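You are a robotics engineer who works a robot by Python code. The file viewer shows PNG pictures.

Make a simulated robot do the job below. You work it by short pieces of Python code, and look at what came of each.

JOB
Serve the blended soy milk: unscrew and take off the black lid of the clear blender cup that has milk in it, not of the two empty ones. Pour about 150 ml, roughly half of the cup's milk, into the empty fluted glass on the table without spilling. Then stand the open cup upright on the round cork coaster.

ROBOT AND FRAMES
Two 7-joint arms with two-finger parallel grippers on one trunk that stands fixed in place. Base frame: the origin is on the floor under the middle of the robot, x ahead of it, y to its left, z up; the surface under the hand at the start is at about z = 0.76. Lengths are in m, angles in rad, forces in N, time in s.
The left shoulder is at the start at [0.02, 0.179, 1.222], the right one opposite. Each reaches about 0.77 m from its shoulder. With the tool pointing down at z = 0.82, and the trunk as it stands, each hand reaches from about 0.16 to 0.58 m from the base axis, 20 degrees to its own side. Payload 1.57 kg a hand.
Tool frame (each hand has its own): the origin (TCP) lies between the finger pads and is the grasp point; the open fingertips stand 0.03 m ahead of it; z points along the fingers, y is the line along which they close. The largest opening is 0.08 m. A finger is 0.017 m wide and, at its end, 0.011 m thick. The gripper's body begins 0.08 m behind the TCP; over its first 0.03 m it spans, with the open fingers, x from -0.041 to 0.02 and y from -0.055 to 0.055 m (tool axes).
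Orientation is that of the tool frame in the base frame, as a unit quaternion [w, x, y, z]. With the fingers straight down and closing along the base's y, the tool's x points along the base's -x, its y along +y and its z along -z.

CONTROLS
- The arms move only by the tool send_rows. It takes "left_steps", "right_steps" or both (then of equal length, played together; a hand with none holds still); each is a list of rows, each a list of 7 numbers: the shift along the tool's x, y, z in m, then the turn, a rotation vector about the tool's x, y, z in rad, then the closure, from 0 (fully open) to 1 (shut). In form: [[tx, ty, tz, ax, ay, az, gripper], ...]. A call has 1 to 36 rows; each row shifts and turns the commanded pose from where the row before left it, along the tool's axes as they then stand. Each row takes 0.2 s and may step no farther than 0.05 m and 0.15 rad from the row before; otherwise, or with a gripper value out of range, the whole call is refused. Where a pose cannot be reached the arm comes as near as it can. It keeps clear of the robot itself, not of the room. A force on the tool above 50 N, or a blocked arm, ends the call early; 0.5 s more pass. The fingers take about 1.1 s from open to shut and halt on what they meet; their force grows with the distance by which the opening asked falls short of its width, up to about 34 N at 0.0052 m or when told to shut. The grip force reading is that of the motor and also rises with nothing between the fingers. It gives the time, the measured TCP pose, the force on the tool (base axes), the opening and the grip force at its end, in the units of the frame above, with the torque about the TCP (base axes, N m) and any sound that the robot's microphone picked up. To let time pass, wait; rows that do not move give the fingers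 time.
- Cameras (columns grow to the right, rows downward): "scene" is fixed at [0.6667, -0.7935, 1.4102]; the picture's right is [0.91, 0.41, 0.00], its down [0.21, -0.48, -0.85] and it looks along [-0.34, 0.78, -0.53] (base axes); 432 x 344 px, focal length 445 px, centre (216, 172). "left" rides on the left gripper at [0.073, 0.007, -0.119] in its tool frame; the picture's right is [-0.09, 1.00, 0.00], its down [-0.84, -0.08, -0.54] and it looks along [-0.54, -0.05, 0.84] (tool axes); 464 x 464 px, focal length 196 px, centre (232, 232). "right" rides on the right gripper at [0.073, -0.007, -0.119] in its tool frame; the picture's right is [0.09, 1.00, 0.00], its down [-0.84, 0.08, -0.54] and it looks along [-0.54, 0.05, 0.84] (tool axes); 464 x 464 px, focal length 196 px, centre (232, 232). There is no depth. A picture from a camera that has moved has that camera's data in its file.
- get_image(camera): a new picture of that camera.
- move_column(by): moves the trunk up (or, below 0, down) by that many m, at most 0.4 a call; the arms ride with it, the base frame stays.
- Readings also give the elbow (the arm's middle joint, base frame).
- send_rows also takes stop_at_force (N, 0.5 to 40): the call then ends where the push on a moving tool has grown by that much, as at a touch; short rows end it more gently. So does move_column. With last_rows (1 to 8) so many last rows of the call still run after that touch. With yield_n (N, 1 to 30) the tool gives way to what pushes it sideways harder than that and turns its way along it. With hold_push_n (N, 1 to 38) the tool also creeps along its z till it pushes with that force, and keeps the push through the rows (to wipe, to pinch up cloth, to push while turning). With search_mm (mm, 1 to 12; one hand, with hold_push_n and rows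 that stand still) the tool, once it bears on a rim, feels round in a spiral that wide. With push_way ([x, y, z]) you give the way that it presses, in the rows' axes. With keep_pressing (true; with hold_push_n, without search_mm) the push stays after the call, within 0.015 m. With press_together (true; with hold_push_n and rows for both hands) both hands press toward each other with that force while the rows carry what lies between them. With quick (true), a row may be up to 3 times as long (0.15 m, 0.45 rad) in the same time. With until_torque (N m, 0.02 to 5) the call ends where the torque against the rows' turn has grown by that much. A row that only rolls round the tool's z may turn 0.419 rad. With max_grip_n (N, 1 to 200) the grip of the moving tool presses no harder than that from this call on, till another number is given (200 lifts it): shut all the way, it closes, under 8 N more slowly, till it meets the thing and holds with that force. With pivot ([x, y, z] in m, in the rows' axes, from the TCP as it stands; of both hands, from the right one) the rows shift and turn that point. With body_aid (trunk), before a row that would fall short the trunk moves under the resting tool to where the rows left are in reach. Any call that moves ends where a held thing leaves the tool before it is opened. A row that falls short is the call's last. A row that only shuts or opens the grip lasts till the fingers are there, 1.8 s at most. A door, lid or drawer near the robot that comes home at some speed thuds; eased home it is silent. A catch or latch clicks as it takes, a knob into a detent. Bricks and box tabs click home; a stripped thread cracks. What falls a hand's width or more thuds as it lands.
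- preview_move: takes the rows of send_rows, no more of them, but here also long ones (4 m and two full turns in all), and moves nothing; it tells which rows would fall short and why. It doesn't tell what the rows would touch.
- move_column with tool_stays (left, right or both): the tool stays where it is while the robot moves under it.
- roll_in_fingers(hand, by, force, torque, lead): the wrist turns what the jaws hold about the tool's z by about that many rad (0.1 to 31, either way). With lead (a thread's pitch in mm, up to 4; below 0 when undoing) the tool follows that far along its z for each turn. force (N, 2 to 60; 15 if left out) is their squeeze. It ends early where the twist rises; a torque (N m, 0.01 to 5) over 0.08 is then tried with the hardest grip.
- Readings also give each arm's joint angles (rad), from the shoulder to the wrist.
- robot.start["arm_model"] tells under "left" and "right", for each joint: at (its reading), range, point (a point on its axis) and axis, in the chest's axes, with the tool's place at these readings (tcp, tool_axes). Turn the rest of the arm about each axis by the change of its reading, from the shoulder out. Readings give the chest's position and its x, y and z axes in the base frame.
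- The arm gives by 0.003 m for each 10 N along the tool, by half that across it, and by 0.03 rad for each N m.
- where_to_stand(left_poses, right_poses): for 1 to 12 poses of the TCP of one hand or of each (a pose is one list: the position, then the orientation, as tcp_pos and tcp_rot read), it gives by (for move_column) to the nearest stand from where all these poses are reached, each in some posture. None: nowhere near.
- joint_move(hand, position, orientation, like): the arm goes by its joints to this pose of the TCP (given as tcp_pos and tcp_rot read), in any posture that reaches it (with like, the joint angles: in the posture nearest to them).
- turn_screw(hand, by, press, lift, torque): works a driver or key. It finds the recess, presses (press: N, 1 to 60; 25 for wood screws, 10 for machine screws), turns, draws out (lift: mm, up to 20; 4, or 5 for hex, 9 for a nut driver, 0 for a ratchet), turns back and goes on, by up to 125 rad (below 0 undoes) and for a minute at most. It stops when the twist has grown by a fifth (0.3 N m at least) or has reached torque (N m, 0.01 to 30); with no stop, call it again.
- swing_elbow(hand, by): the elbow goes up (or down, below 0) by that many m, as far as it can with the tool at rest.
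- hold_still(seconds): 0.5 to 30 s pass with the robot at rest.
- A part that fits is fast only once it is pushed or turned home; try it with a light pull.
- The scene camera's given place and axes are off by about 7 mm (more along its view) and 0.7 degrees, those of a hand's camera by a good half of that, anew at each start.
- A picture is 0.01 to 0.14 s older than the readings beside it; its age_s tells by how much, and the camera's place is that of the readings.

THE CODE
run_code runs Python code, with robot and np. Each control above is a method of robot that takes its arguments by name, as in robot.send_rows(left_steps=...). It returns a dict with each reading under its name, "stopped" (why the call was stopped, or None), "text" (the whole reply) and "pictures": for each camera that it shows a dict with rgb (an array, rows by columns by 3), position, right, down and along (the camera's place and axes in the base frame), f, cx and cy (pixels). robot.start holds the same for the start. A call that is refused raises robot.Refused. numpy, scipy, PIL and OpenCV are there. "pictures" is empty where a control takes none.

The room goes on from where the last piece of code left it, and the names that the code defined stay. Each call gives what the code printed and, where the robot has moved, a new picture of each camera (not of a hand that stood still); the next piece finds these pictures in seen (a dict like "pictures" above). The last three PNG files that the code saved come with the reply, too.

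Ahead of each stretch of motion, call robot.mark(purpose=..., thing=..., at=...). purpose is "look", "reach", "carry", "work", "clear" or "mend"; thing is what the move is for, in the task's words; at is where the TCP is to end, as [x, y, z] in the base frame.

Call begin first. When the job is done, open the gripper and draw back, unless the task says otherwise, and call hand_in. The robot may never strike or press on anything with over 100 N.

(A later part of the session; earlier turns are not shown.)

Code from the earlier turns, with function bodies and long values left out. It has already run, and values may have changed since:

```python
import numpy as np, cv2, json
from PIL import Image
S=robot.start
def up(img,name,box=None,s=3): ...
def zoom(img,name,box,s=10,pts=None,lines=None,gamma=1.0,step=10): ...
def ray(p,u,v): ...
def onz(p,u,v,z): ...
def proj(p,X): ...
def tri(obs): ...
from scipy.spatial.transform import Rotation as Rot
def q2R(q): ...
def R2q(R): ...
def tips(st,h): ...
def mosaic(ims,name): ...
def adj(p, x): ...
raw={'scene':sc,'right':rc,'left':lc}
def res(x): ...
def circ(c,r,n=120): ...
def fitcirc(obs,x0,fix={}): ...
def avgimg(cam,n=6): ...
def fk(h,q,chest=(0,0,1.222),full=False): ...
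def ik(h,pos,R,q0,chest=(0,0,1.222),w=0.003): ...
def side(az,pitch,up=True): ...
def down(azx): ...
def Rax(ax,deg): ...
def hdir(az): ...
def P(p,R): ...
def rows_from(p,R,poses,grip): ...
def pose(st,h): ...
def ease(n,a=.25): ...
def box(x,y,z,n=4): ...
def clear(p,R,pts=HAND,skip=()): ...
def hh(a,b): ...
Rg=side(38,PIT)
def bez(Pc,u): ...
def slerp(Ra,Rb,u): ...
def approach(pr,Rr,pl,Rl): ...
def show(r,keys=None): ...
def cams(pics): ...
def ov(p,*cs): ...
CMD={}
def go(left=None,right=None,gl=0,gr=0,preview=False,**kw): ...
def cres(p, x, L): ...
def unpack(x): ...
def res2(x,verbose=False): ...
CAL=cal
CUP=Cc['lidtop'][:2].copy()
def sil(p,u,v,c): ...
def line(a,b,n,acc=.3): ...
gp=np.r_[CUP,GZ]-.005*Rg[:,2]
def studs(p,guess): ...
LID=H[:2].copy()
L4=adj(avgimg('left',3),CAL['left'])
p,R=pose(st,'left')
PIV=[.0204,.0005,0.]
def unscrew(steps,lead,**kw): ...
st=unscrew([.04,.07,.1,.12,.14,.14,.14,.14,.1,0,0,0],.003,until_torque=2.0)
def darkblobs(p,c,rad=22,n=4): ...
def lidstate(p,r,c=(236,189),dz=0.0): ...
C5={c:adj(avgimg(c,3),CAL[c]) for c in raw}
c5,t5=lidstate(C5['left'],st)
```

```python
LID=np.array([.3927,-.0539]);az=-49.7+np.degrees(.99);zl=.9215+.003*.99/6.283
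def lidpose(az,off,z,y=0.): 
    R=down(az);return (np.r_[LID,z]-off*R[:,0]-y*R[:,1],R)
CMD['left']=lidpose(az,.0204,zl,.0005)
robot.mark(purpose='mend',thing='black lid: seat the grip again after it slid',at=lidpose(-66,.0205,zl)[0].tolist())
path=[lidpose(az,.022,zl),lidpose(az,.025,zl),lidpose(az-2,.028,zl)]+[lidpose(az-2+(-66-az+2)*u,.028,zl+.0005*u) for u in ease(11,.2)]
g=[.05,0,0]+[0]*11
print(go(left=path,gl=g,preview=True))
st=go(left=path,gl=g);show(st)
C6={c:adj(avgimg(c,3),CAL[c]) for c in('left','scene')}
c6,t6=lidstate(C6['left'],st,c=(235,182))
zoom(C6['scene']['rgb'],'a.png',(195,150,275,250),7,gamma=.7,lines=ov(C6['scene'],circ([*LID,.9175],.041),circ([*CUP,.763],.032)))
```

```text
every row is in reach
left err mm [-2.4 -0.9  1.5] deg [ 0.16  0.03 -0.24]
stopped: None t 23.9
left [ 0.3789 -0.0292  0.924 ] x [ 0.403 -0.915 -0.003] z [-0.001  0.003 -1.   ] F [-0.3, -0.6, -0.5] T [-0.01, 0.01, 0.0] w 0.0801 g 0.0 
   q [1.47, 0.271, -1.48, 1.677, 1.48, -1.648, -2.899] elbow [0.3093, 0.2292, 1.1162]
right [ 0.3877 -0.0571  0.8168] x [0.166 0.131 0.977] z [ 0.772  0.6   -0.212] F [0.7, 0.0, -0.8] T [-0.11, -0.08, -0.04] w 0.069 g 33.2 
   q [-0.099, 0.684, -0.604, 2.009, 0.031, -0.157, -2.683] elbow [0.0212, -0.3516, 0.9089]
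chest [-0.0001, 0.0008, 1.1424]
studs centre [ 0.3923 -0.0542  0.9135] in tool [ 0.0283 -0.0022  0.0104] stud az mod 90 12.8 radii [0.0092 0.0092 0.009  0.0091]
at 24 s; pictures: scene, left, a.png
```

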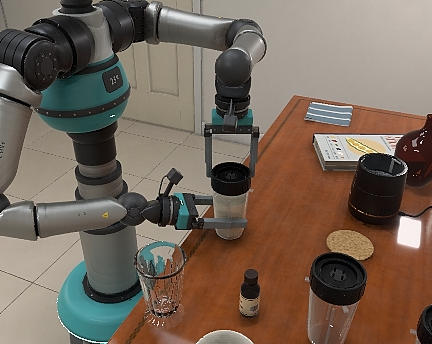

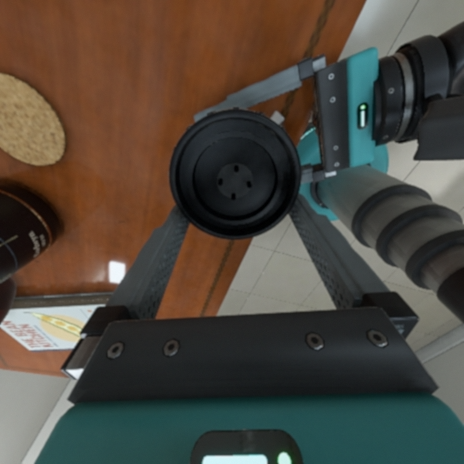

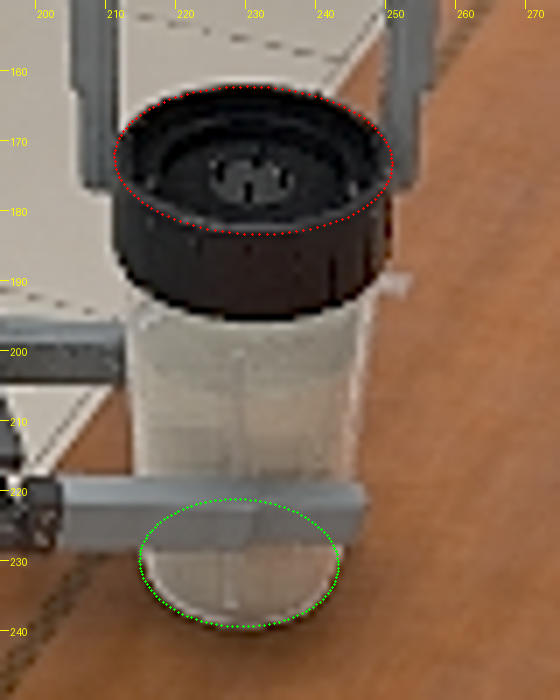

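```python
rows=[[.002,-.0012,.0006,0,0,0,0]]*2+[[.0012,0,0,0,0,0,0]]*8
st=robot.send_rows(left_steps=rows,stop_at_force=3.5);show(st)
p,R=pose(st,'left');d=R.T@(np.r_[c6[:2],.9175]-p);print('lid axis in tool',d)
if d[0]<.022:
    st=robot.send_rows(left_steps=[[0,0,0,0,0,0,g] for g in(.05,1,1,1,1)]);show(st);print(st.get('left_mean force'),st.get('right_mean force'))
    c7,t7=lidstate(adj(avgimg('left',3),CAL['left']),st,c=(236,192))
```

```text
stopped: stopped in row 6 (left hand): the force on the tool changed by as much as was asked; the commanded pose now lies on the row's line, as far along as the tool got t 25.6
left [ 0.3842 -0.0351  0.9223] x [ 0.401 -0.916 -0.007] z [-0.007  0.004 -1.   ] F [-1.4, 0.2, -0.2] T [0.01, 0.06, -0.07] w 0.0801 g 0.1 
   q [1.468, 0.244, -1.48, 1.635, 1.48, -1.648, -2.918] elbow [0.3099, 0.2245, 1.1156]
right [ 0.388  -0.0571  0.817 ] x [0.169 0.128 0.977] z [ 0.77   0.601 -0.212] F [0.9, 0.2, 0.5] T [-0.05, 0.06, 0.03] w 0.069 g 33.5 
   q [-0.094, 0.688, -0.607, 2.007, 0.037, -0.159, -2.681] elbow [0.0228, -0.3525, 0.9071]
chest [-0.0003, 0.0008, 1.1424]
lid axis in tool [0.0208 0.0002 0.0047]
stopped: None t 26.9
left [ 0.3846 -0.0348  0.9224] x [ 0.4   -0.917 -0.   ] z [-0.007 -0.003 -1.   ] F [-2.3, -0.3, -0.2] T [-0.03, 0.07, -0.02] w 0.0784 g 32.8 
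   q [1.466, 0.25, -1.477, 1.637, 1.48, -1.644, -2.918] elbow [0.3093, 0.223, 1.1139]
right [ 0.3895 -0.0561  0.8175] x [0.169 0.128 0.977] z [ 0.769  0.603 -0.212] F [1.3, 1.6, 0.0] T [-0.02, 0.04, -0.03] w 0.069 g 33.1 
   q [-0.094, 0.686, -0.607, 2.007, 0.037, -0.159, -2.681] elbow [0.0221, -0.3484, 0.9055]
chest [-0.0002, 0.0008, 1.1424]
[-2.28, -0.77, -0.14] [1.39, 0.81, -0.29]
studs centre [ 0.3951 -0.0533  0.9119] in tool [ 0.0211 -0.0023  0.0105] stud az mod 90 13.1 radii [0.0091 0.0095 0.0093 0.0092]
at 27 s; pictures: scene, left
```

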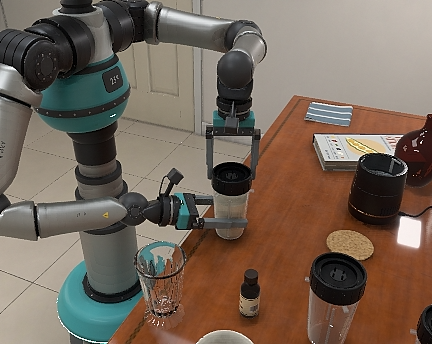

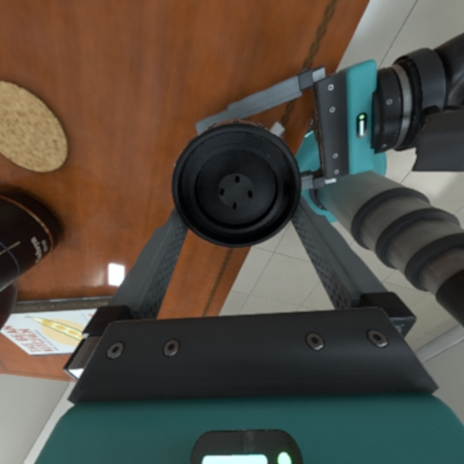

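```python
def toolcam(p,h):
    # the same picture with the camera's place given in the tool frame
    pos={'left':[0.073,0.007,-0.119],'right':[0.073,-0.007,-0.119]}[h]
    R0=q2R(S[h+'_tcp_rot']);p0=np.array(S[h+'_tcp_pos']);r=raw[h]
    q=dict(p);q['position']=R0.T@(np.array(r['position'])-p0)
    for k in('right','down','along'): q[k]=R0.T@np.array(r[k])
    return adj(q,CAL[h])
def lidtool(p,c=(236,189)):
    t=toolcam(p,'left');b=darkblobs(p,c);W=np.array([onz(t,*uv,.0105) for uv in b]);c=W.mean(0)
    a=np.degrees(np.angle(np.mean(((W-c)@[1,1j,0])**4)))/4;print('lid in tool',c.round(4),'stud angle',round(a%90,1),'r',np.linalg.norm(W-c,axis=1).mean().round(5));return c
lidtool(L4);lidtool(C5['left']);c=lidtool(avgimg('left',3))
PIV=[float(c[0]),0.,0.]
robot.mark(purpose='work',thing='unscrew the black lid',at=[float(LID[0]),float(LID[1]),.925])
steps=[.04,.08,.12]+[.145]*13+[.11,.06,0,0,0]
R=pose(st,'left')[1];rows=[];sh=np.array([-.0016,-.0005,0])
for i,a in enumerate(steps):
    t=(R.T@sh/3 if i<3 else np.zeros(3))+[0,0,-.003*a/(2*np.pi)]
    rows.append([*map(float,t),0,0,-a,1]);R=R@Rot.from_rotvec([0,0,-a]).as_matrix()
st=robot.send_rows(left_steps=rows,pivot=PIV,until_torque=1.2);show(st);print(st.get('left_mean force'),st.get('right_mean force'))
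lidtool(avgimg('left',3))
```

```text
lid in tool [0.0191 0.0009 0.0105] stud angle 76.5 r 0.00938
lid in tool [0.024  0.0007 0.0105] stud angle 83.6 r 0.00939
lid in tool [0.0202 0.0008 0.0105] stud angle 10.6 r 0.0093
stopped: None t 31.2
left [ 0.382  -0.0706  0.9233] x [ 0.419  0.908 -0.003] z [-0.001 -0.003 -1.   ] F [1.5, -4.6, 0.3] T [-0.11, 0.16, -0.15] w 0.0784 g 33.5 
   q [1.386, 0.119, -1.381, 1.545, 1.381, -1.726, -0.611] elbow [0.3076, 0.1858, 1.0936]
right [ 0.3883 -0.0557  0.8167] x [0.162 0.138 0.977] z [ 0.769  0.602 -0.213] F [-0.2, 2.4, 0.0] T [-0.31, -0.25, 0.12] w 0.069 g 33.2 
   q [-0.096, 0.682, -0.609, 1.998, 0.028, -0.148, -2.688] elbow [0.0205, -0.3494, 0.9061]
chest [0.0006, -0.0009, 1.1445]
[0.46, -3.95, -0.28] [-0.86, 2.69, -0.39]
lid in tool [0.0203 0.0008 0.0105] stud angle 9.7 r 0.0093
at 31 s; pictures: scene, right, left
```

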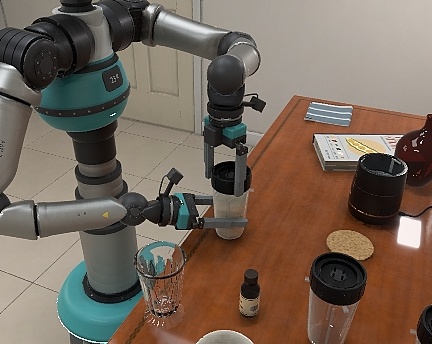

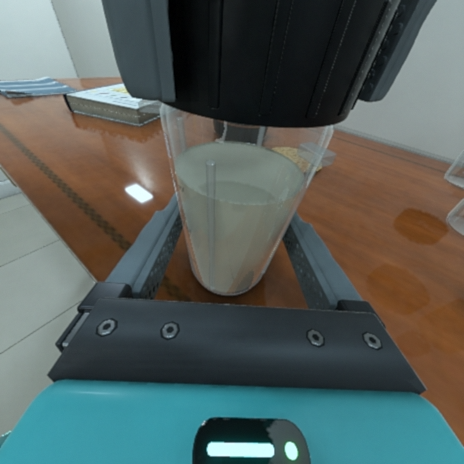

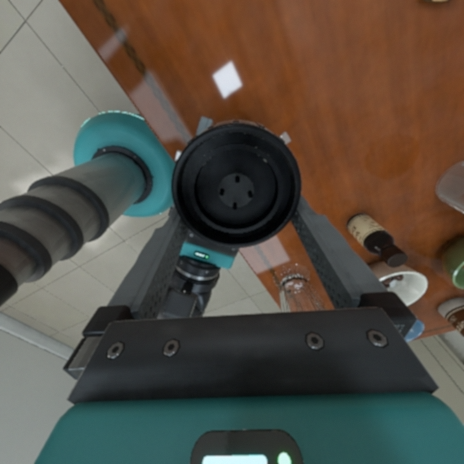

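```python
def lidedge(p):
    g=p['rgb'].astype(float).mean(2);out=[]
    for u in(205,215,225,270,280,290):
        col=g[95:160,u-1:u+2].mean(1);d=np.diff(col);i=d.argmax();w=np.clip(d[i-2:i+3],0,None);out.append((u+.5,95+1+i+(w*np.arange(-2,3)).sum()/w.sum()))
    return out
def lidz(p):
    t=toolcam(p,'right');R=Rg;q=dict(t);q['position']=gp+R@t['position']
    for k in('right','down','along'):q[k]=R@t[k]
    zs=[]
    for uv in lidedge(p):
        o_,d=ray(q,*uv);e=o_[:2]-np.array([.3917,-.0535]);a=d[:2]@d[:2];b=e@d[:2];s=(-b-np.sqrt(b*b-a*(e@e-.041**2)))/a;zs.append(o_[2]+s*d[2])
    return np.round(zs,4)
print(lidz(C5['right']),lidz(seen['right']))
```

```text
[0.8869 0.8825 0.8867 0.8868 0.8867 0.8867] [0.8879 0.8824 0.8878 0.8879 0.8878 0.8879]
at 31 s; pictures: none, as the robot has not moved
```

```python
def turn(steps,sh,lead=.003):
    global st
    R=pose(st,'left')[1];rows=[];sh=np.array(sh)
    for i,a in enumerate(steps):
        t=(R.T@sh/4 if i<4 else np.zeros(3))+[0,0,-lead*a/(2*np.pi)]
        rows.append([*map(float,t),0,0,-a,1]);R=R@Rot.from_rotvec([0,0,-a]).as_matrix()
    st=robot.send_rows(left_steps=rows,pivot=PIV,until_torque=1.2);show(st);print(st.get('left_mean force'),st.get('right_mean force'))
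    print([l for l in st['text'].split('\n') if 'allow' in l or 'sound' in l or 'hear' in l])
    lidtool(avgimg('left',2));print(lidz(robot.get_image(camera='right')['pictures']['right']))
    p,R=pose(st,'left');print('lid centre',p+R@np.array(PIV),'az',np.degrees(np.arctan2(R[1,0],R[0,0])))
turn([.06,.11]+[.145]*12+[.11,.06,0,0,0],[.0005,-.0018,.0003])
```

```text
stopped: None t 35.1
left [ 0.4127 -0.053   0.9248] x [-0.997 -0.08   0.002] z [-0.002 -0.002 -1.   ] F [1.0, -1.2, 1.8] T [0.0, 0.1, -0.02] w 0.0784 g 32.8 
   q [1.372, 0.141, -1.321, 1.454, 1.347, -1.759, 1.346] elbow [0.3068, 0.1887, 1.0892]
right [ 0.3883 -0.0562  0.8165] x [0.168 0.132 0.977] z [ 0.77   0.601 -0.214] F [-0.5, 1.4, -0.1] T [-0.06, -0.1, 0.03] w 0.069 g 32.6 
   q [-0.094, 0.691, -0.607, 2.012, 0.037, -0.161, -2.681] elbow [0.0204, -0.3515, 0.9049]
chest [-0.0002, -0.0004, 1.1403]
[1.61, -1.07, 2.74] [-0.93, 1.56, -0.1]
["left joints allow a turn about the tool's z of: [4.363, -1.745]"]
lid in tool [0.0204 0.0008 0.0105] stud angle 9.2 r 0.00909
[0.889  0.8889 0.889  0.8889 0.8889 0.889 ]
lid centre [ 0.3925 -0.0546  0.9248] az -175.41431327124442
at 35 s; pictures: scene, left
```

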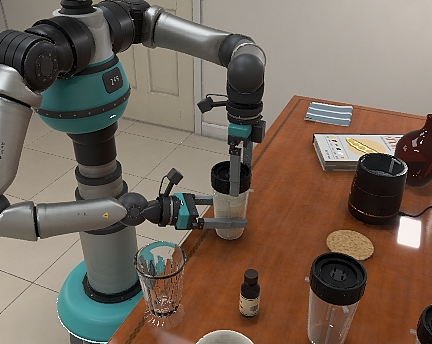

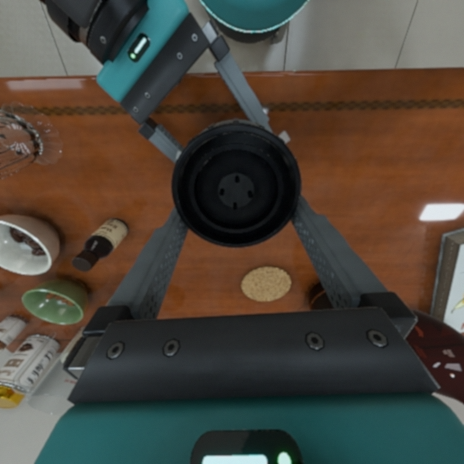

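```python
turn([.06,.11]+[.14]*7+[.11,.06,0,0,0],[.0006,-.0005,.0008],lead=.005)
```

```text
stopped: None t 38.0
left [ 0.3976 -0.0354  0.9249] x [-0.17  -0.985 -0.003] z [ 0.003  0.003 -1.   ] F [-0.1, 2.1, -1.7] T [0.06, -0.02, 0.01] w 0.0784 g 33.0 
   q [1.34, 0.211, -1.304, 1.59, 1.34, -1.791, 2.721] elbow [0.3069, 0.2112, 1.0848]
right [ 0.388  -0.0568  0.8169] x [0.168 0.125 0.978] z [ 0.771  0.601 -0.209] F [1.8, -2.0, 0.5] T [0.09, 0.0, -0.05] w 0.069 g 32.9 
   q [-0.098, 0.686, -0.606, 2.002, 0.035, -0.15, -2.679] elbow [0.0158, -0.3521, 0.9051]
chest [-0.0007, -0.0002, 1.1434]
[-0.45, 2.22, -0.36] [0.95, -2.22, -0.06]
["left joints allow a turn about the tool's z of: [5.76, -0.349]"]
lid in tool [0.0206 0.0007 0.0105] stud angle 9.6 r 0.00901
[0.8897 0.8896 0.8897 0.8896 0.8896 0.8896]
lid centre [ 0.3942 -0.0553  0.9248] az -99.81641256085649
at 38 s; pictures: scene, left
```

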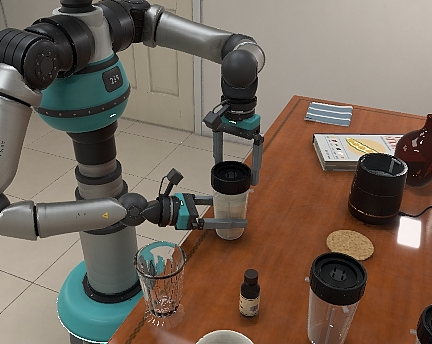

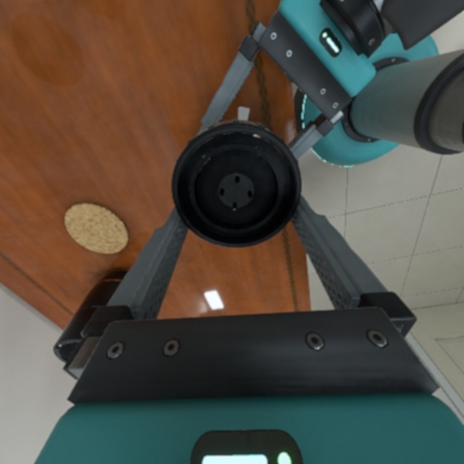

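```python
R=pose(st,'left')[1]
robot.mark(purpose='work',thing='take the black lid off the cup',at=[.396,-.034,.97])
rows=[[*map(float,R.T@np.array([-.0005,.0007,.0015])),0,0,0,1]]*2+[[0,0,-.003,0,0,0,1]]*4
st=robot.send_rows(left_steps=rows,stop_at_force=6);show(st)
lidtool(avgimg('left',2));print(lidz(robot.get_image(camera='right')['pictures']['right']))
up(robot.get_image(camera='right')['pictures']['right']['rgb'],'a.png',s=2)
```

```text
stopped: stopped in row 4 (left hand): the force on the tool changed by as much as was asked; the commanded pose now lies on the row's line, as far along as the tool got t 39.4
left [ 0.3959 -0.0334  0.9271] x [-0.169 -0.986 -0.003] z [ 0.003  0.003 -1.   ] F [-0.1, -0.3, -3.2] T [0.04, 0.06, 0.13] w 0.0784 g 34.1 
   q [1.342, 0.215, -1.299, 1.597, 1.342, -1.794, 2.724] elbow [0.3052, 0.2156, 1.0853]
right [ 0.3878 -0.0563  0.8168] x [0.168 0.129 0.977] z [ 0.77   0.602 -0.212] F [-0.3, 0.3, 0.1] T [-0.05, -0.03, -0.09] w 0.069 g 32.5 
   q [-0.099, 0.682, -0.604, 2.004, 0.031, -0.155, -2.683] elbow [0.0169, -0.3489, 0.9081]
chest [-0.0006, -0.0002, 1.1434]
lid in tool [0.0206 0.0007 0.0105] stud angle 9.6 r 0.00902
[0.8805 0.8883 0.8916 0.8915 0.8915 0.8915]
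at 41 s; pictures: scene, a.png
```

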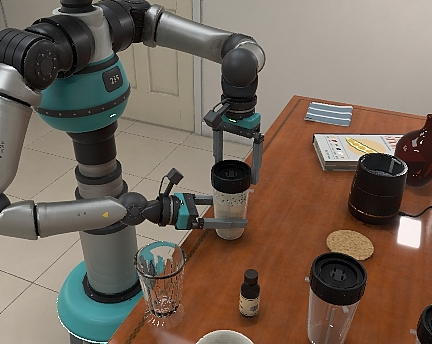

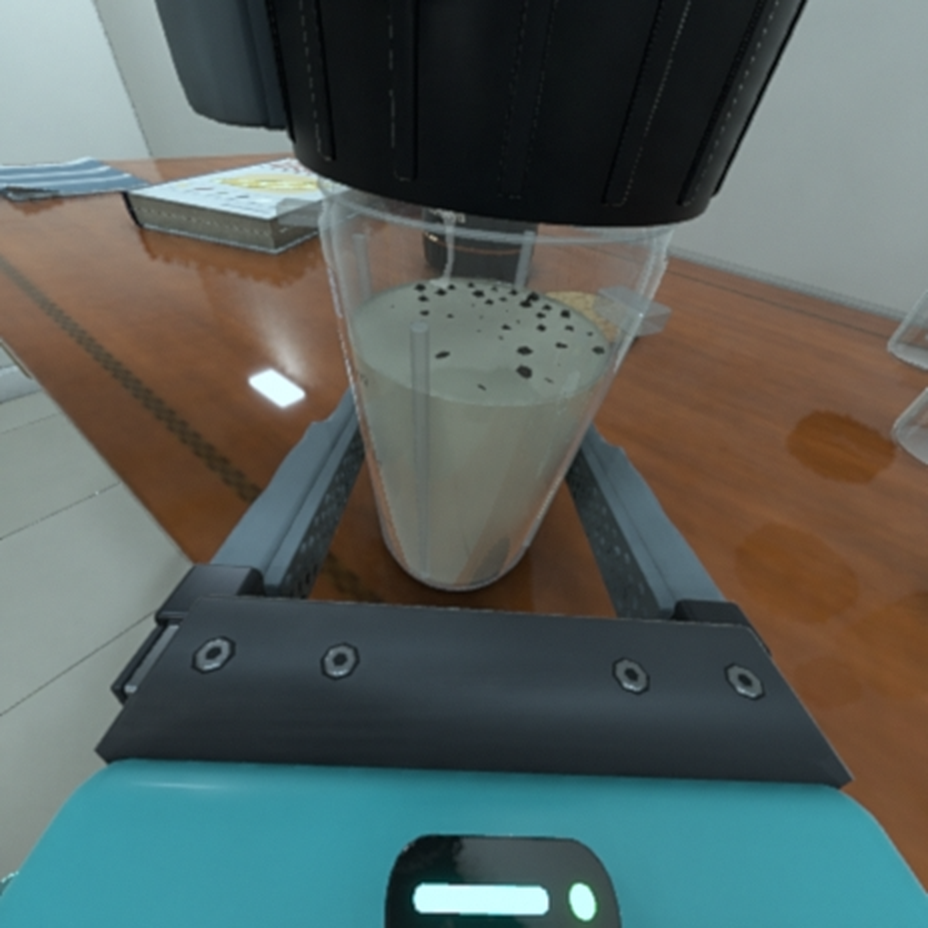

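```python
r=robot.hold_still(seconds=.6);print(r['text'])
C8={c:adj(avgimg(c,3),CAL[c]) for c in raw}
mosaic([zoom(C5['right']['rgb'],None,(130,50,380,220),3,gamma=.6),zoom(C8['right']['rgb'],None,(130,50,380,220),3,gamma=.6)],'a.png')
zoom(C8['scene']['rgb'],'b.png',(195,140,275,250),8,gamma=.7)
```

```text
clock: 41.5
left_tcp_pos: [0.3959, -0.0333, 0.927]
left_tcp_rot: [0.003, -0.646, 0.763, 0.0]
left_wrist_force: [0.1, -1.0, -2.5]
left_mean force: [0.45, -0.67, -2.55]
left_wrist_torque: [0.0, 0.01, 0.27]
left_width: 0.0784
left_finger_force: 33.6
left_joint angles: [1.34, 0.216, -1.299, 1.597, 1.342, -1.794, 2.728]
left_elbow: [0.3052, 0.2156, 1.0853]
right_tcp_pos: [0.389, -0.0572, 0.8165]
right_tcp_rot: [-0.203, 0.737, 0.252, 0.593]
right_wrist_force: [0.6, 0.9, -0.4]
right_mean force: [-0.79, 0.89, 0.38]
right_wrist_torque: [-0.07, -0.03, -0.22]
right_width: 0.0687
right_finger_force: 33.4
right_joint angles: [-0.103, 0.677, -0.599, 2.005, 0.028, -0.161, -2.684]
right_elbow: [0.0201, -0.3493, 0.9039]
trunk travel left (down, up): [-0.197, 0.373]
chest position: [-0.0007, -0.0002, 1.1434]
chest axes: [[1.0, 0.0, -0.0001], [0.0, 1.0, 0.0], [0.0001, 0.0, 1.0]]
at 41 s; pictures: scene, a.png, b.png
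```

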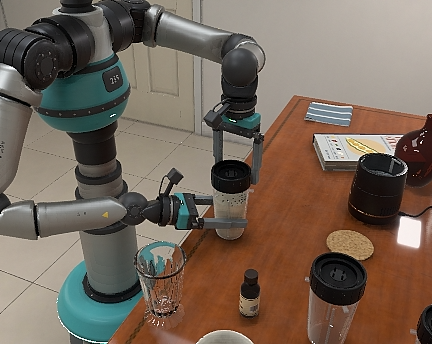

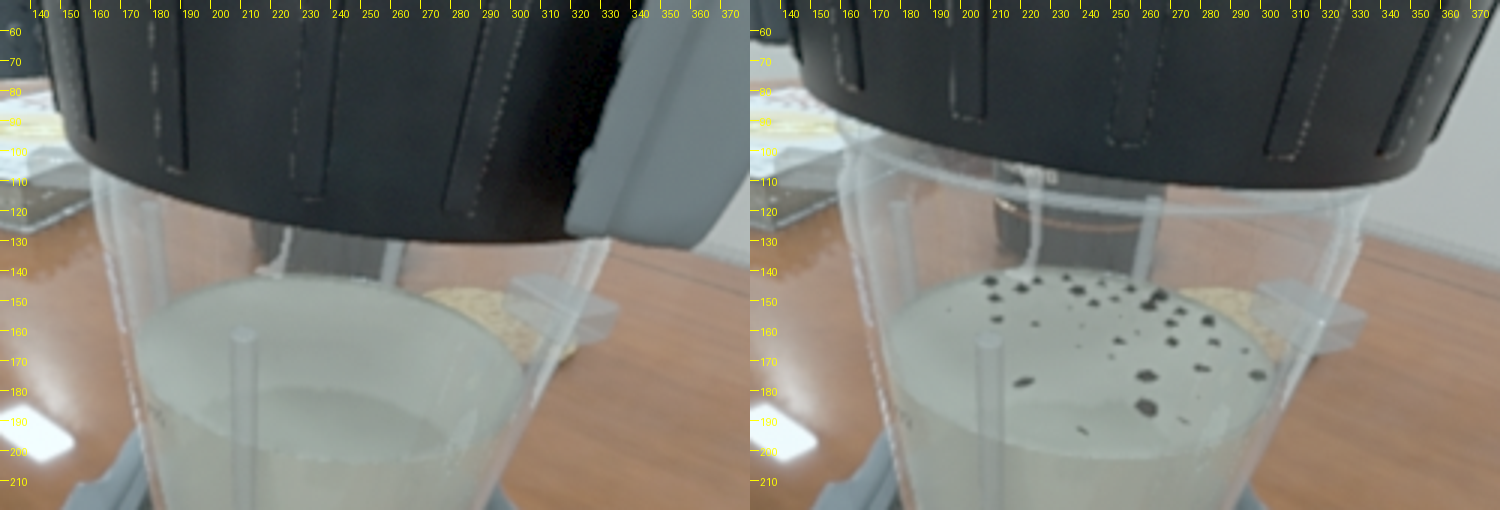

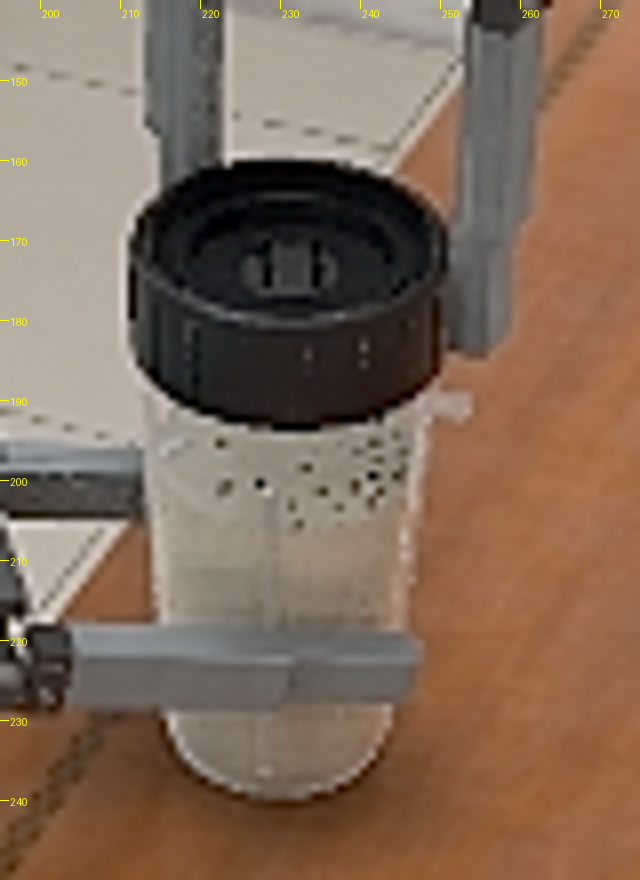

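```python
rows=[[0,0,-.0008,0,0,-.03,1]]*2+[[0,0,-.002,0,0,-.025,1]]*6
st=robot.send_rows(left_steps=rows,pivot=PIV,stop_at_force=6);show(st)
print([l for l in st['text'].split('\n') if 'allow' in l or 'sound' in l or 'hear' in l])
lidtool(avgimg('left',2));p_=robot.get_image(camera='right')['pictures']['right'];print(lidz(p_))
up(p_['rgb'],'a.png',s=2)
```

```text
stopped: stopped in row 4 (left hand): the force on the tool changed by as much as was asked; the commanded pose now lies on the row's line, as far along as the tool got t 42.7
left [ 0.3939 -0.0357  0.9283] x [-0.121 -0.993 -0.009] z [ 0.003  0.008 -1.   ] F [0.3, 1.2, -1.9] T [-0.08, -0.06, 0.16] w 0.0778 g 30.9 
   q [1.339, 0.213, -1.295, 1.6, 1.339, -1.803, 2.777] elbow [0.3017, 0.2138, 1.0838]
right [ 0.3896 -0.0571  0.817 ] x [0.167 0.126 0.978] z [ 0.764  0.611 -0.209] F [0.2, -0.7, -0.6] T [0.03, -0.02, -0.12] w 0.0686 g 33.7 
   q [-0.087, 0.698, -0.616, 1.998, 0.044, -0.14, -2.676] elbow [0.0213, -0.3535, 0.9083]
chest [-0.0007, -0.0003, 1.1434]
["left joints allow a turn about the tool's z of: [5.76, -0.175]"]
lid in tool [0.0216 0.0006 0.0105] stud angle 10.9 r 0.00896
[0.8898 0.8823 0.8916 0.8797 0.8915 0.8915]
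at 44 s; pictures: scene, a.png
```

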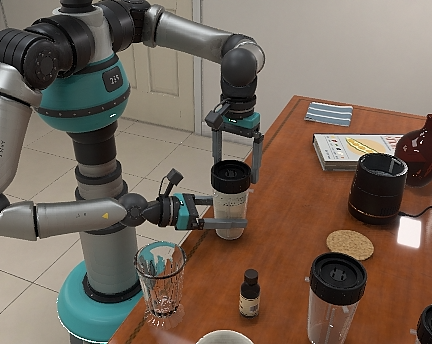

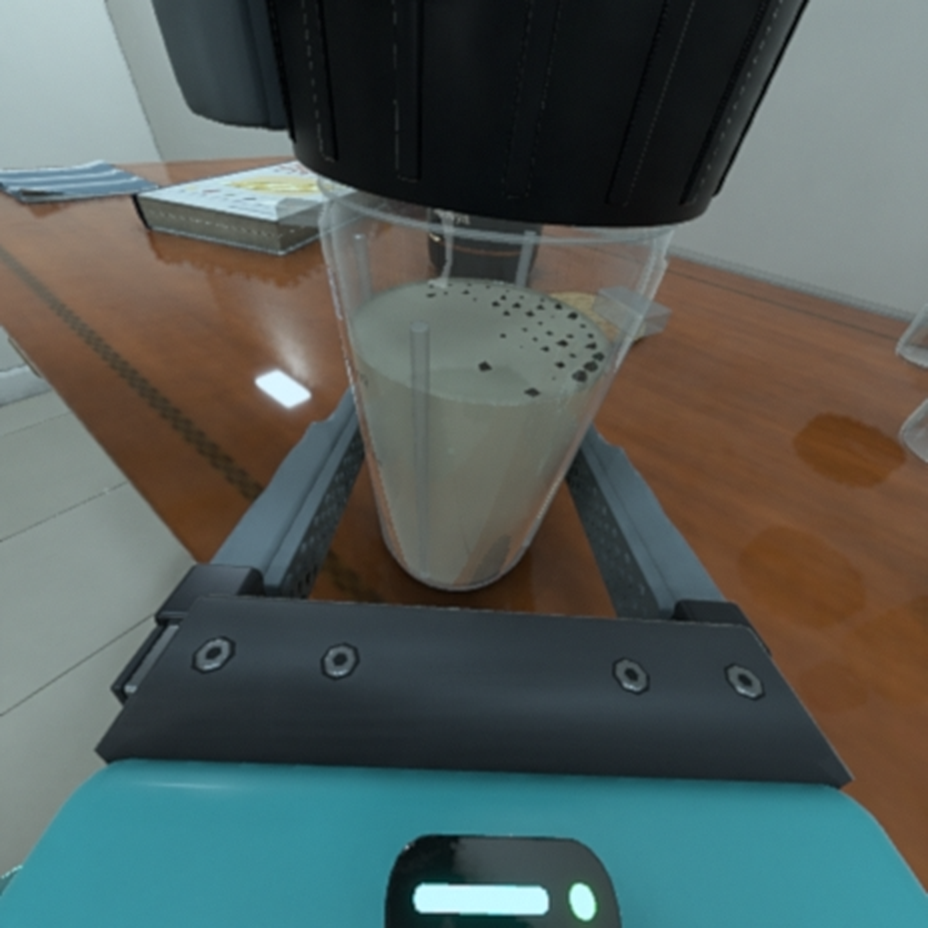

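```python
robot.mark(purpose='mend',thing='black lid: let it back down on its thread',at=[.394,-.0357,.925])
rows=[[0,0,.0007,0,0,0,1]]*5+[[0,0,0,0,0,0,1]]*3
st=robot.send_rows(left_steps=rows,stop_at_force=9);show(st);print(st.get('left_mean force'),st.get('right_mean force'))
print([l for l in st['text'].split('\n') if 'allow' in l or 'sound' in l or 'hear' in l])
lidtool(avgimg('left',1));r=robot.get_image(camera='right');p_=r['pictures']['right'];print(lidz(p_),r.get('clock'))
up(p_['rgb'],'a.png',s=2)
```

```text
stopped: None t 45.8
left [ 0.3937 -0.0354  0.9282] x [-0.119 -0.993 -0.007] z [ 0.005  0.007 -1.   ] F [-0.1, 2.0, 6.4] T [-0.08, 0.06, 0.31] w 0.0778 g 30.2 
   q [1.337, 0.213, -1.293, 1.6, 1.339, -1.803, 2.78] elbow [0.3017, 0.2138, 1.0838]
right [ 0.3896 -0.057   0.8169] x [0.169 0.127 0.977] z [ 0.764  0.61  -0.211] F [1.5, -1.6, 0.3] T [0.0, 0.0, -0.31] w 0.0686 g 32.7 
   q [-0.091, 0.693, -0.611, 2.0, 0.038, -0.145, -2.677] elbow [0.021, -0.3521, 0.9106]
chest [-0.001, -0.0001, 1.1434]
[-0.27, 1.66, 6.51] [1.32, -1.77, -0.26]
["left joints allow a turn about the tool's z of: [5.76, -0.175]"]
lid in tool [0.0216 0.0006 0.0105] stud angle 10.9 r 0.00897
[0.8898 0.8823 0.8915 0.8797 0.8914 0.8915] None
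at 46 s; pictures: scene, a.png
```

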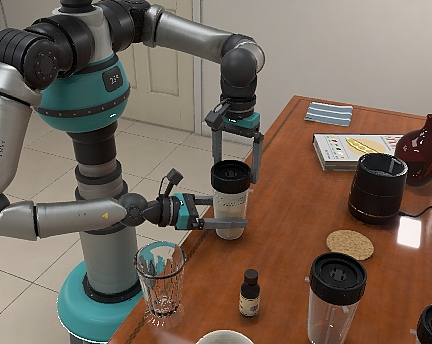

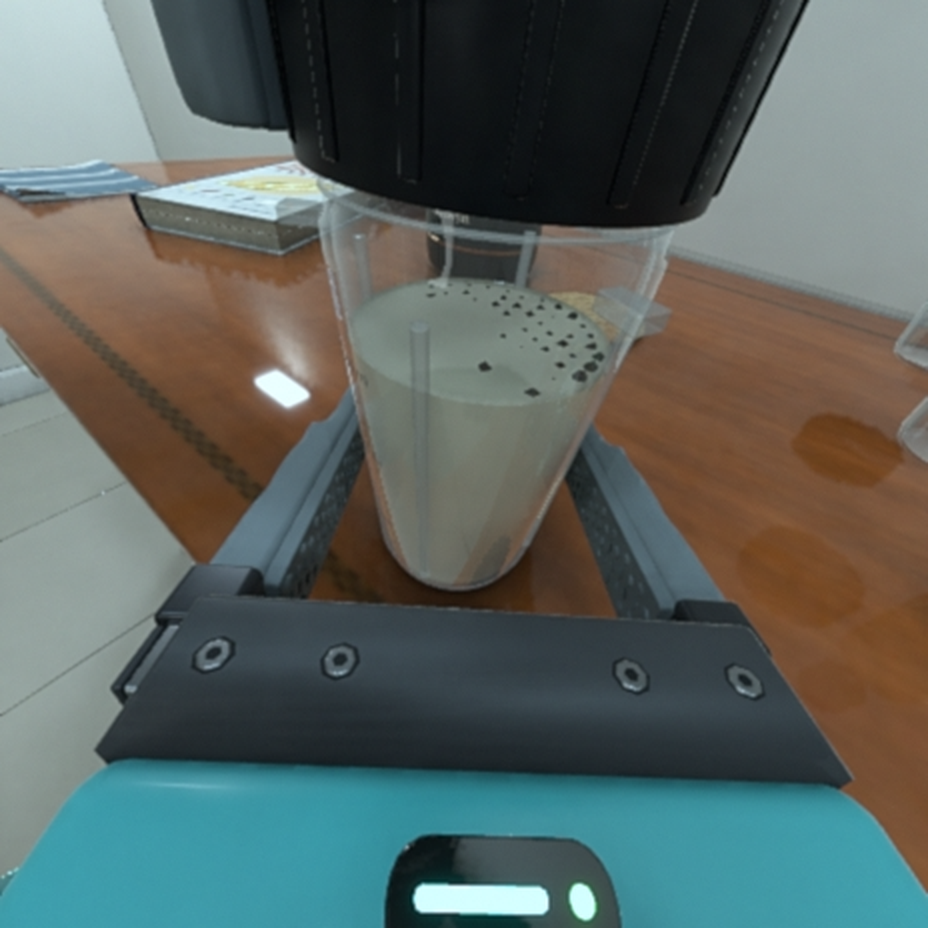

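```python
def rightworld(p):
    t=toolcam(p,'right');q=dict(t);q['position']=gp+Rg@t['position']
    for k in('right','down','along'):q[k]=Rg@t[k]
    return q
pr9=avgimg('right',4);q=rightworld(pr9);cc=[.3917,-.0535]
zoom(q['rgb'],'a.png',(130,50,380,190),6,gamma=.7,lines=ov(q,circ([*cc,.8915],.041,200),circ([*cc,.886],.0388,200)))
s9=adj(avgimg('scene',3),CAL['scene']);l9=avgimg('left',3);tl9=toolcam(l9,'left');tl4=toolcam(L4,'left')
zoom(s9['rgb'],'b.png',(200,150,270,245),10,gamma=.7,lines=ov(s9,circ([*LID,.9225],.041),circ([*LID,.8915],.041),circ([*CUP,.763],.032)))
mosaic([zoom(L4['rgb'],None,(160,110,320,260),4,gamma=.5),zoom(l9['rgb'],None,(160,110,320,260),4,gamma=.5)],'c.png')
```

```text
at 46 s; pictures: a.png, b.png, c.png
```

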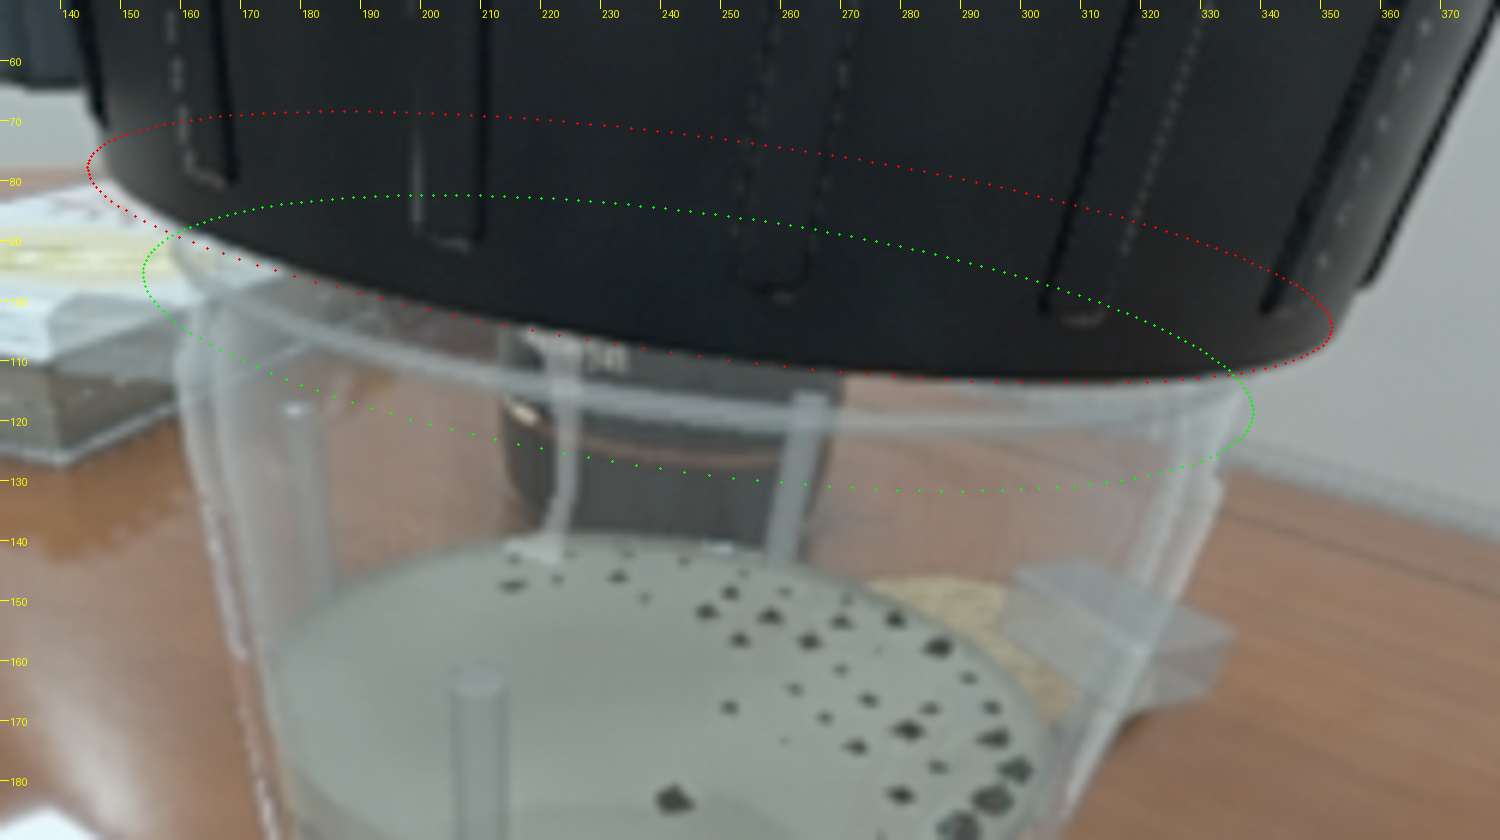

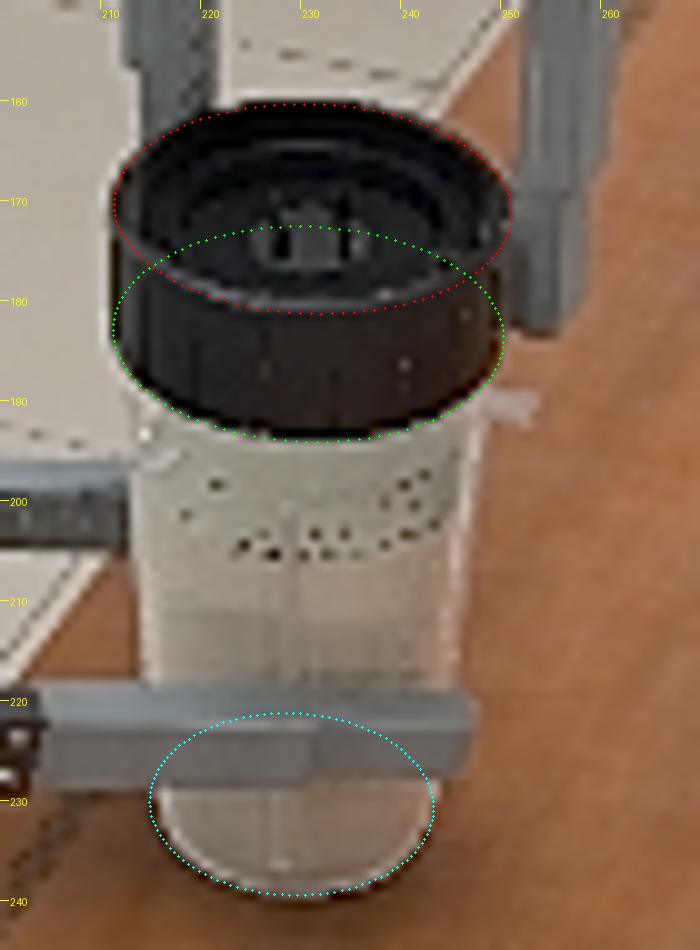

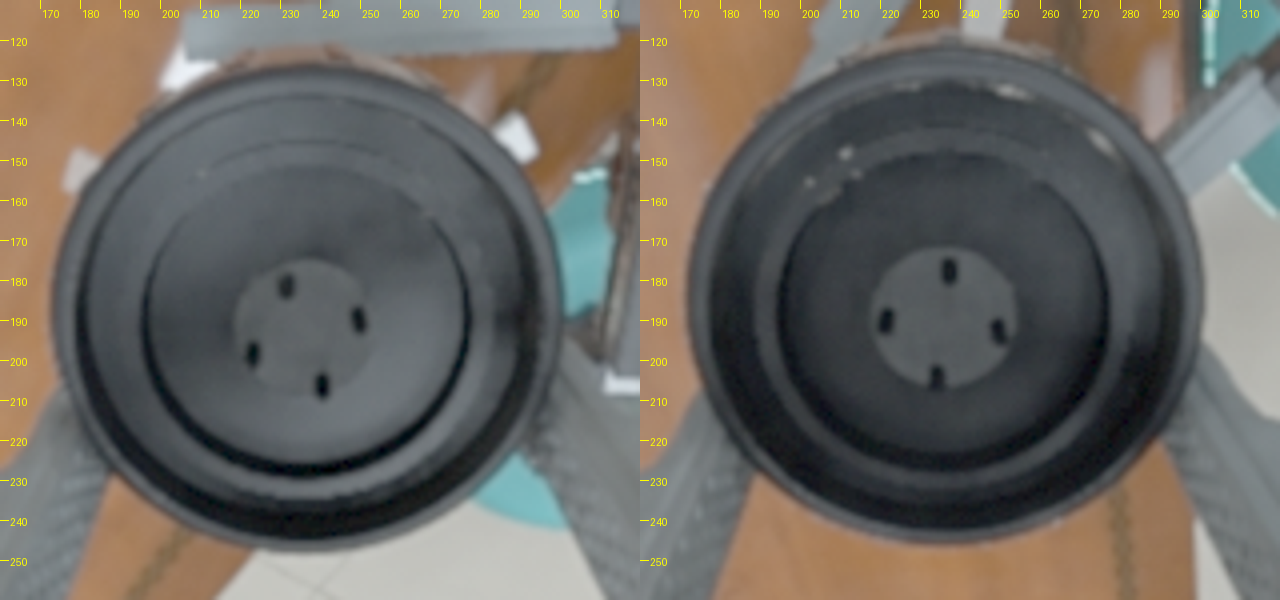

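```python
PIV=[.0216,0.,0.]
robot.mark(purpose='work',thing='unscrew the black lid',at=[.392,-.035,.93])
rows=[[0,0,-.0013,0,0,-.02,1]]*3+[[0,0,-.0003,0,0,-.025,1]]*4+[[0,0,0,0,0,0,1]]*3
st=robot.send_rows(left_steps=rows,pivot=PIV,until_torque=1.4);show(st);print(st.get('left_mean force'),st.get('right_mean force'))
print([l for l in st['text'].split('\n') if 'allow' in l or 'sound' in l or 'hear' in l])
lidtool(avgimg('left',1));r=robot.get_image(camera='right');p_=r['pictures']['right'];print(lidz(p_))
zoom(p_['rgb'],'a.png',(130,30,380,220),5,gamma=.7)
```

```text
stopped: None t 48.3
left [ 0.3921 -0.032   0.9288] x [ 0.009 -1.    -0.017] z [ 0.003  0.017 -1.   ] F [1.0, 3.0, -2.2] T [0.23, -0.11, -0.7] w 0.0752 g 30.3 
   q [1.328, 0.215, -1.285, 1.618, 1.332, -1.824, 2.916] elbow [0.3034, 0.2127, 1.0824]
right [ 0.3891 -0.0575  0.8172] x [0.17  0.126 0.977] z [ 0.748  0.629 -0.211] F [-0.3, -2.6, -0.4] T [0.16, 0.17, 0.71] w 0.0686 g 33.0 
   q [-0.061, 0.731, -0.644, 1.991, 0.066, -0.119, -2.663] elbow [0.0296, -0.3619, 0.9134]
chest [-0.0007, -0.0002, 1.1434]
[-0.44, 3.32, -2.3] [0.15, -3.18, 0.25]
["left joints allow a turn about the tool's z of: [5.934, 0.0]"]
lid in tool [0.0249 0.0008 0.0105] stud angle 16.4 r 0.00896
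[0.8895 0.8821 0.8913 0.8897 0.8911 0.891 ]
at 49 s; pictures: scene, left, a.png
```

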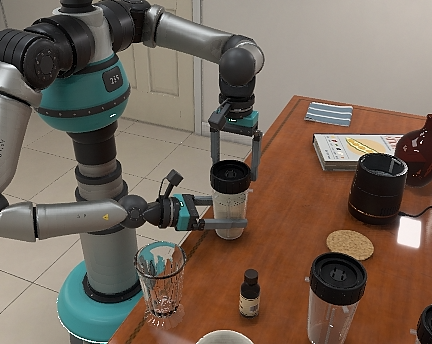

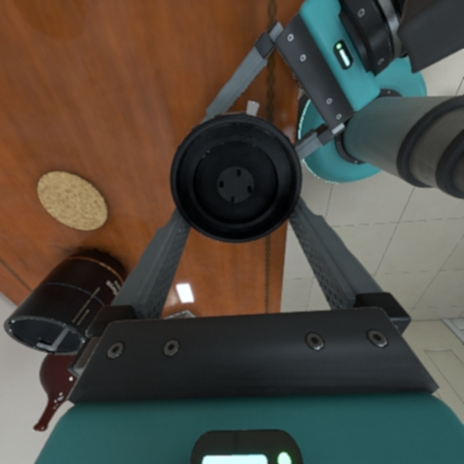

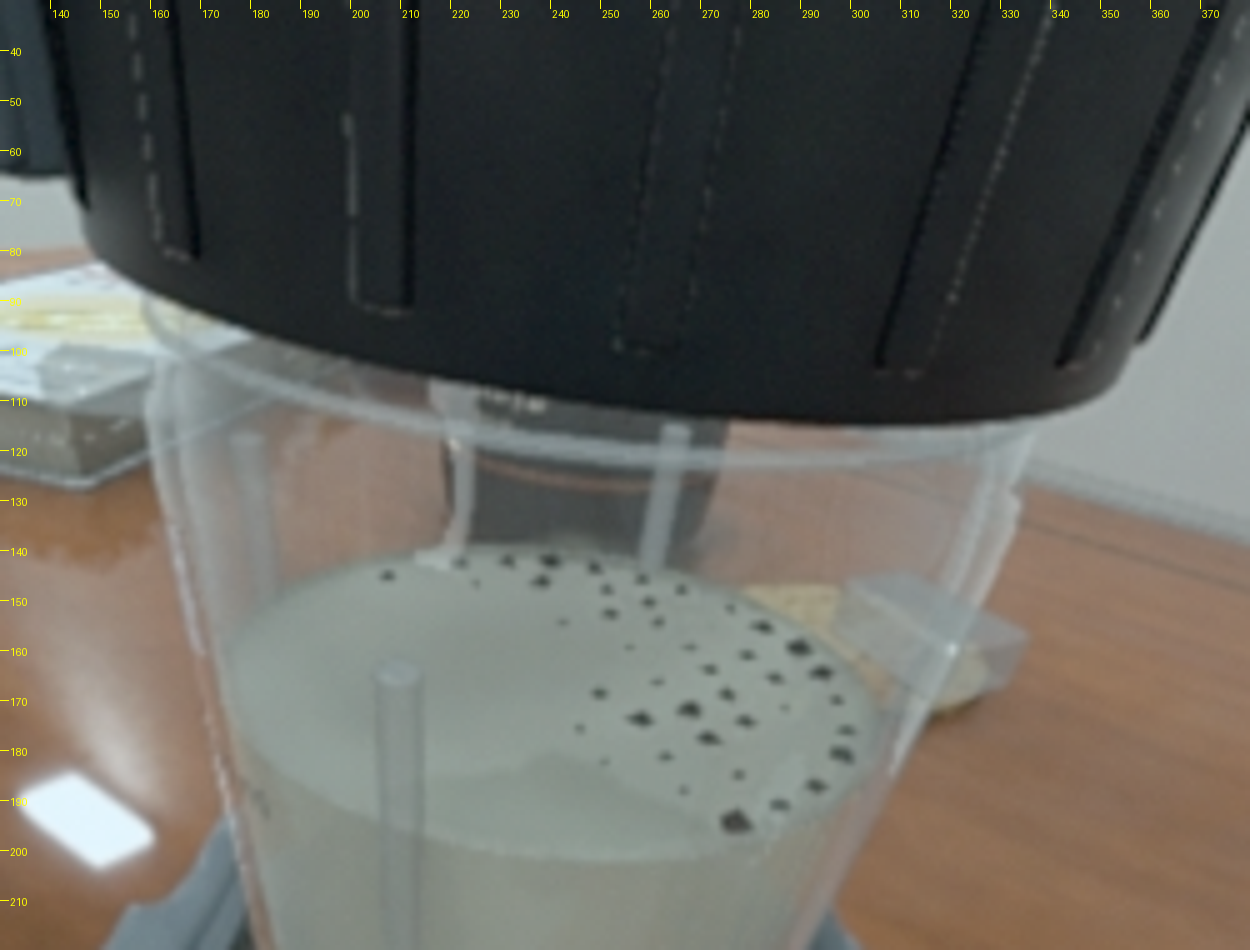

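```python
PIV=[.024,0.,0.]
robot.mark(purpose='mend',thing='black lid: let go so that it can settle on the neck',at=[.392,-.027,.927])
rows=[[0,0,.0005,0,0,.03,1],[0,0,.0005,0,0,.02,1],[-.001,0,0,0,0,0,.06],[-.002,0,0,0,0,0,0],[-.002,0,0,0,0,0,0],[0,0,0,0,0,0,0],[0,0,0,0,0,0,0]]
st=robot.send_rows(left_steps=rows,pivot=PIV);show(st);print(st.get('left_mean force'),st.get('right_mean force'))
print([l for l in st['text'].split('\n') if 'allow' in l or 'sound' in l or 'hear' in l])
lidtool(avgimg('left',1),c=(236,182));r=robot.get_image(camera='right');p_=r['pictures']['right'];print(lidz(p_))
zoom(p_['rgb'],'a.png',(130,30,380,220),5,gamma=.7)
```

```text
stopped: None t 50.5
left [ 0.3922 -0.0292  0.9273] x [-0.02  -1.    -0.003] z [ 0.     0.003 -1.   ] F [0.4, 0.7, 0.2] T [0.01, 0.0, -0.02] w 0.0799 g 0.1 
   q [1.325, 0.229, -1.278, 1.62, 1.335, -1.815, 2.88] elbow [0.3057, 0.2175, 1.0785]
right [ 0.3895 -0.0569  0.8169] x [0.165 0.131 0.977] z [ 0.762  0.613 -0.211] F [1.1, -0.9, -0.1] T [-0.2, -0.01, 0.06] w 0.0686 g 33.2 
   q [-0.082, 0.703, -0.621, 1.998, 0.044, -0.14, -2.676] elbow [0.0228, -0.3561, 0.9095]
chest [-0.0007, -0.0003, 1.1434]
[0.17, 0.06, -0.26] [0.83, -1.22, -0.34]
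["left joints allow a turn about the tool's z of: [5.76, -0.175]"]
lid in tool [0.0261 0.0015 0.0105] stud angle 15.2 r 0.009
[0.8898 0.8823 0.8915 0.8899 0.8914 0.8915]
at 51 s; pictures: scene, left, a.png
```

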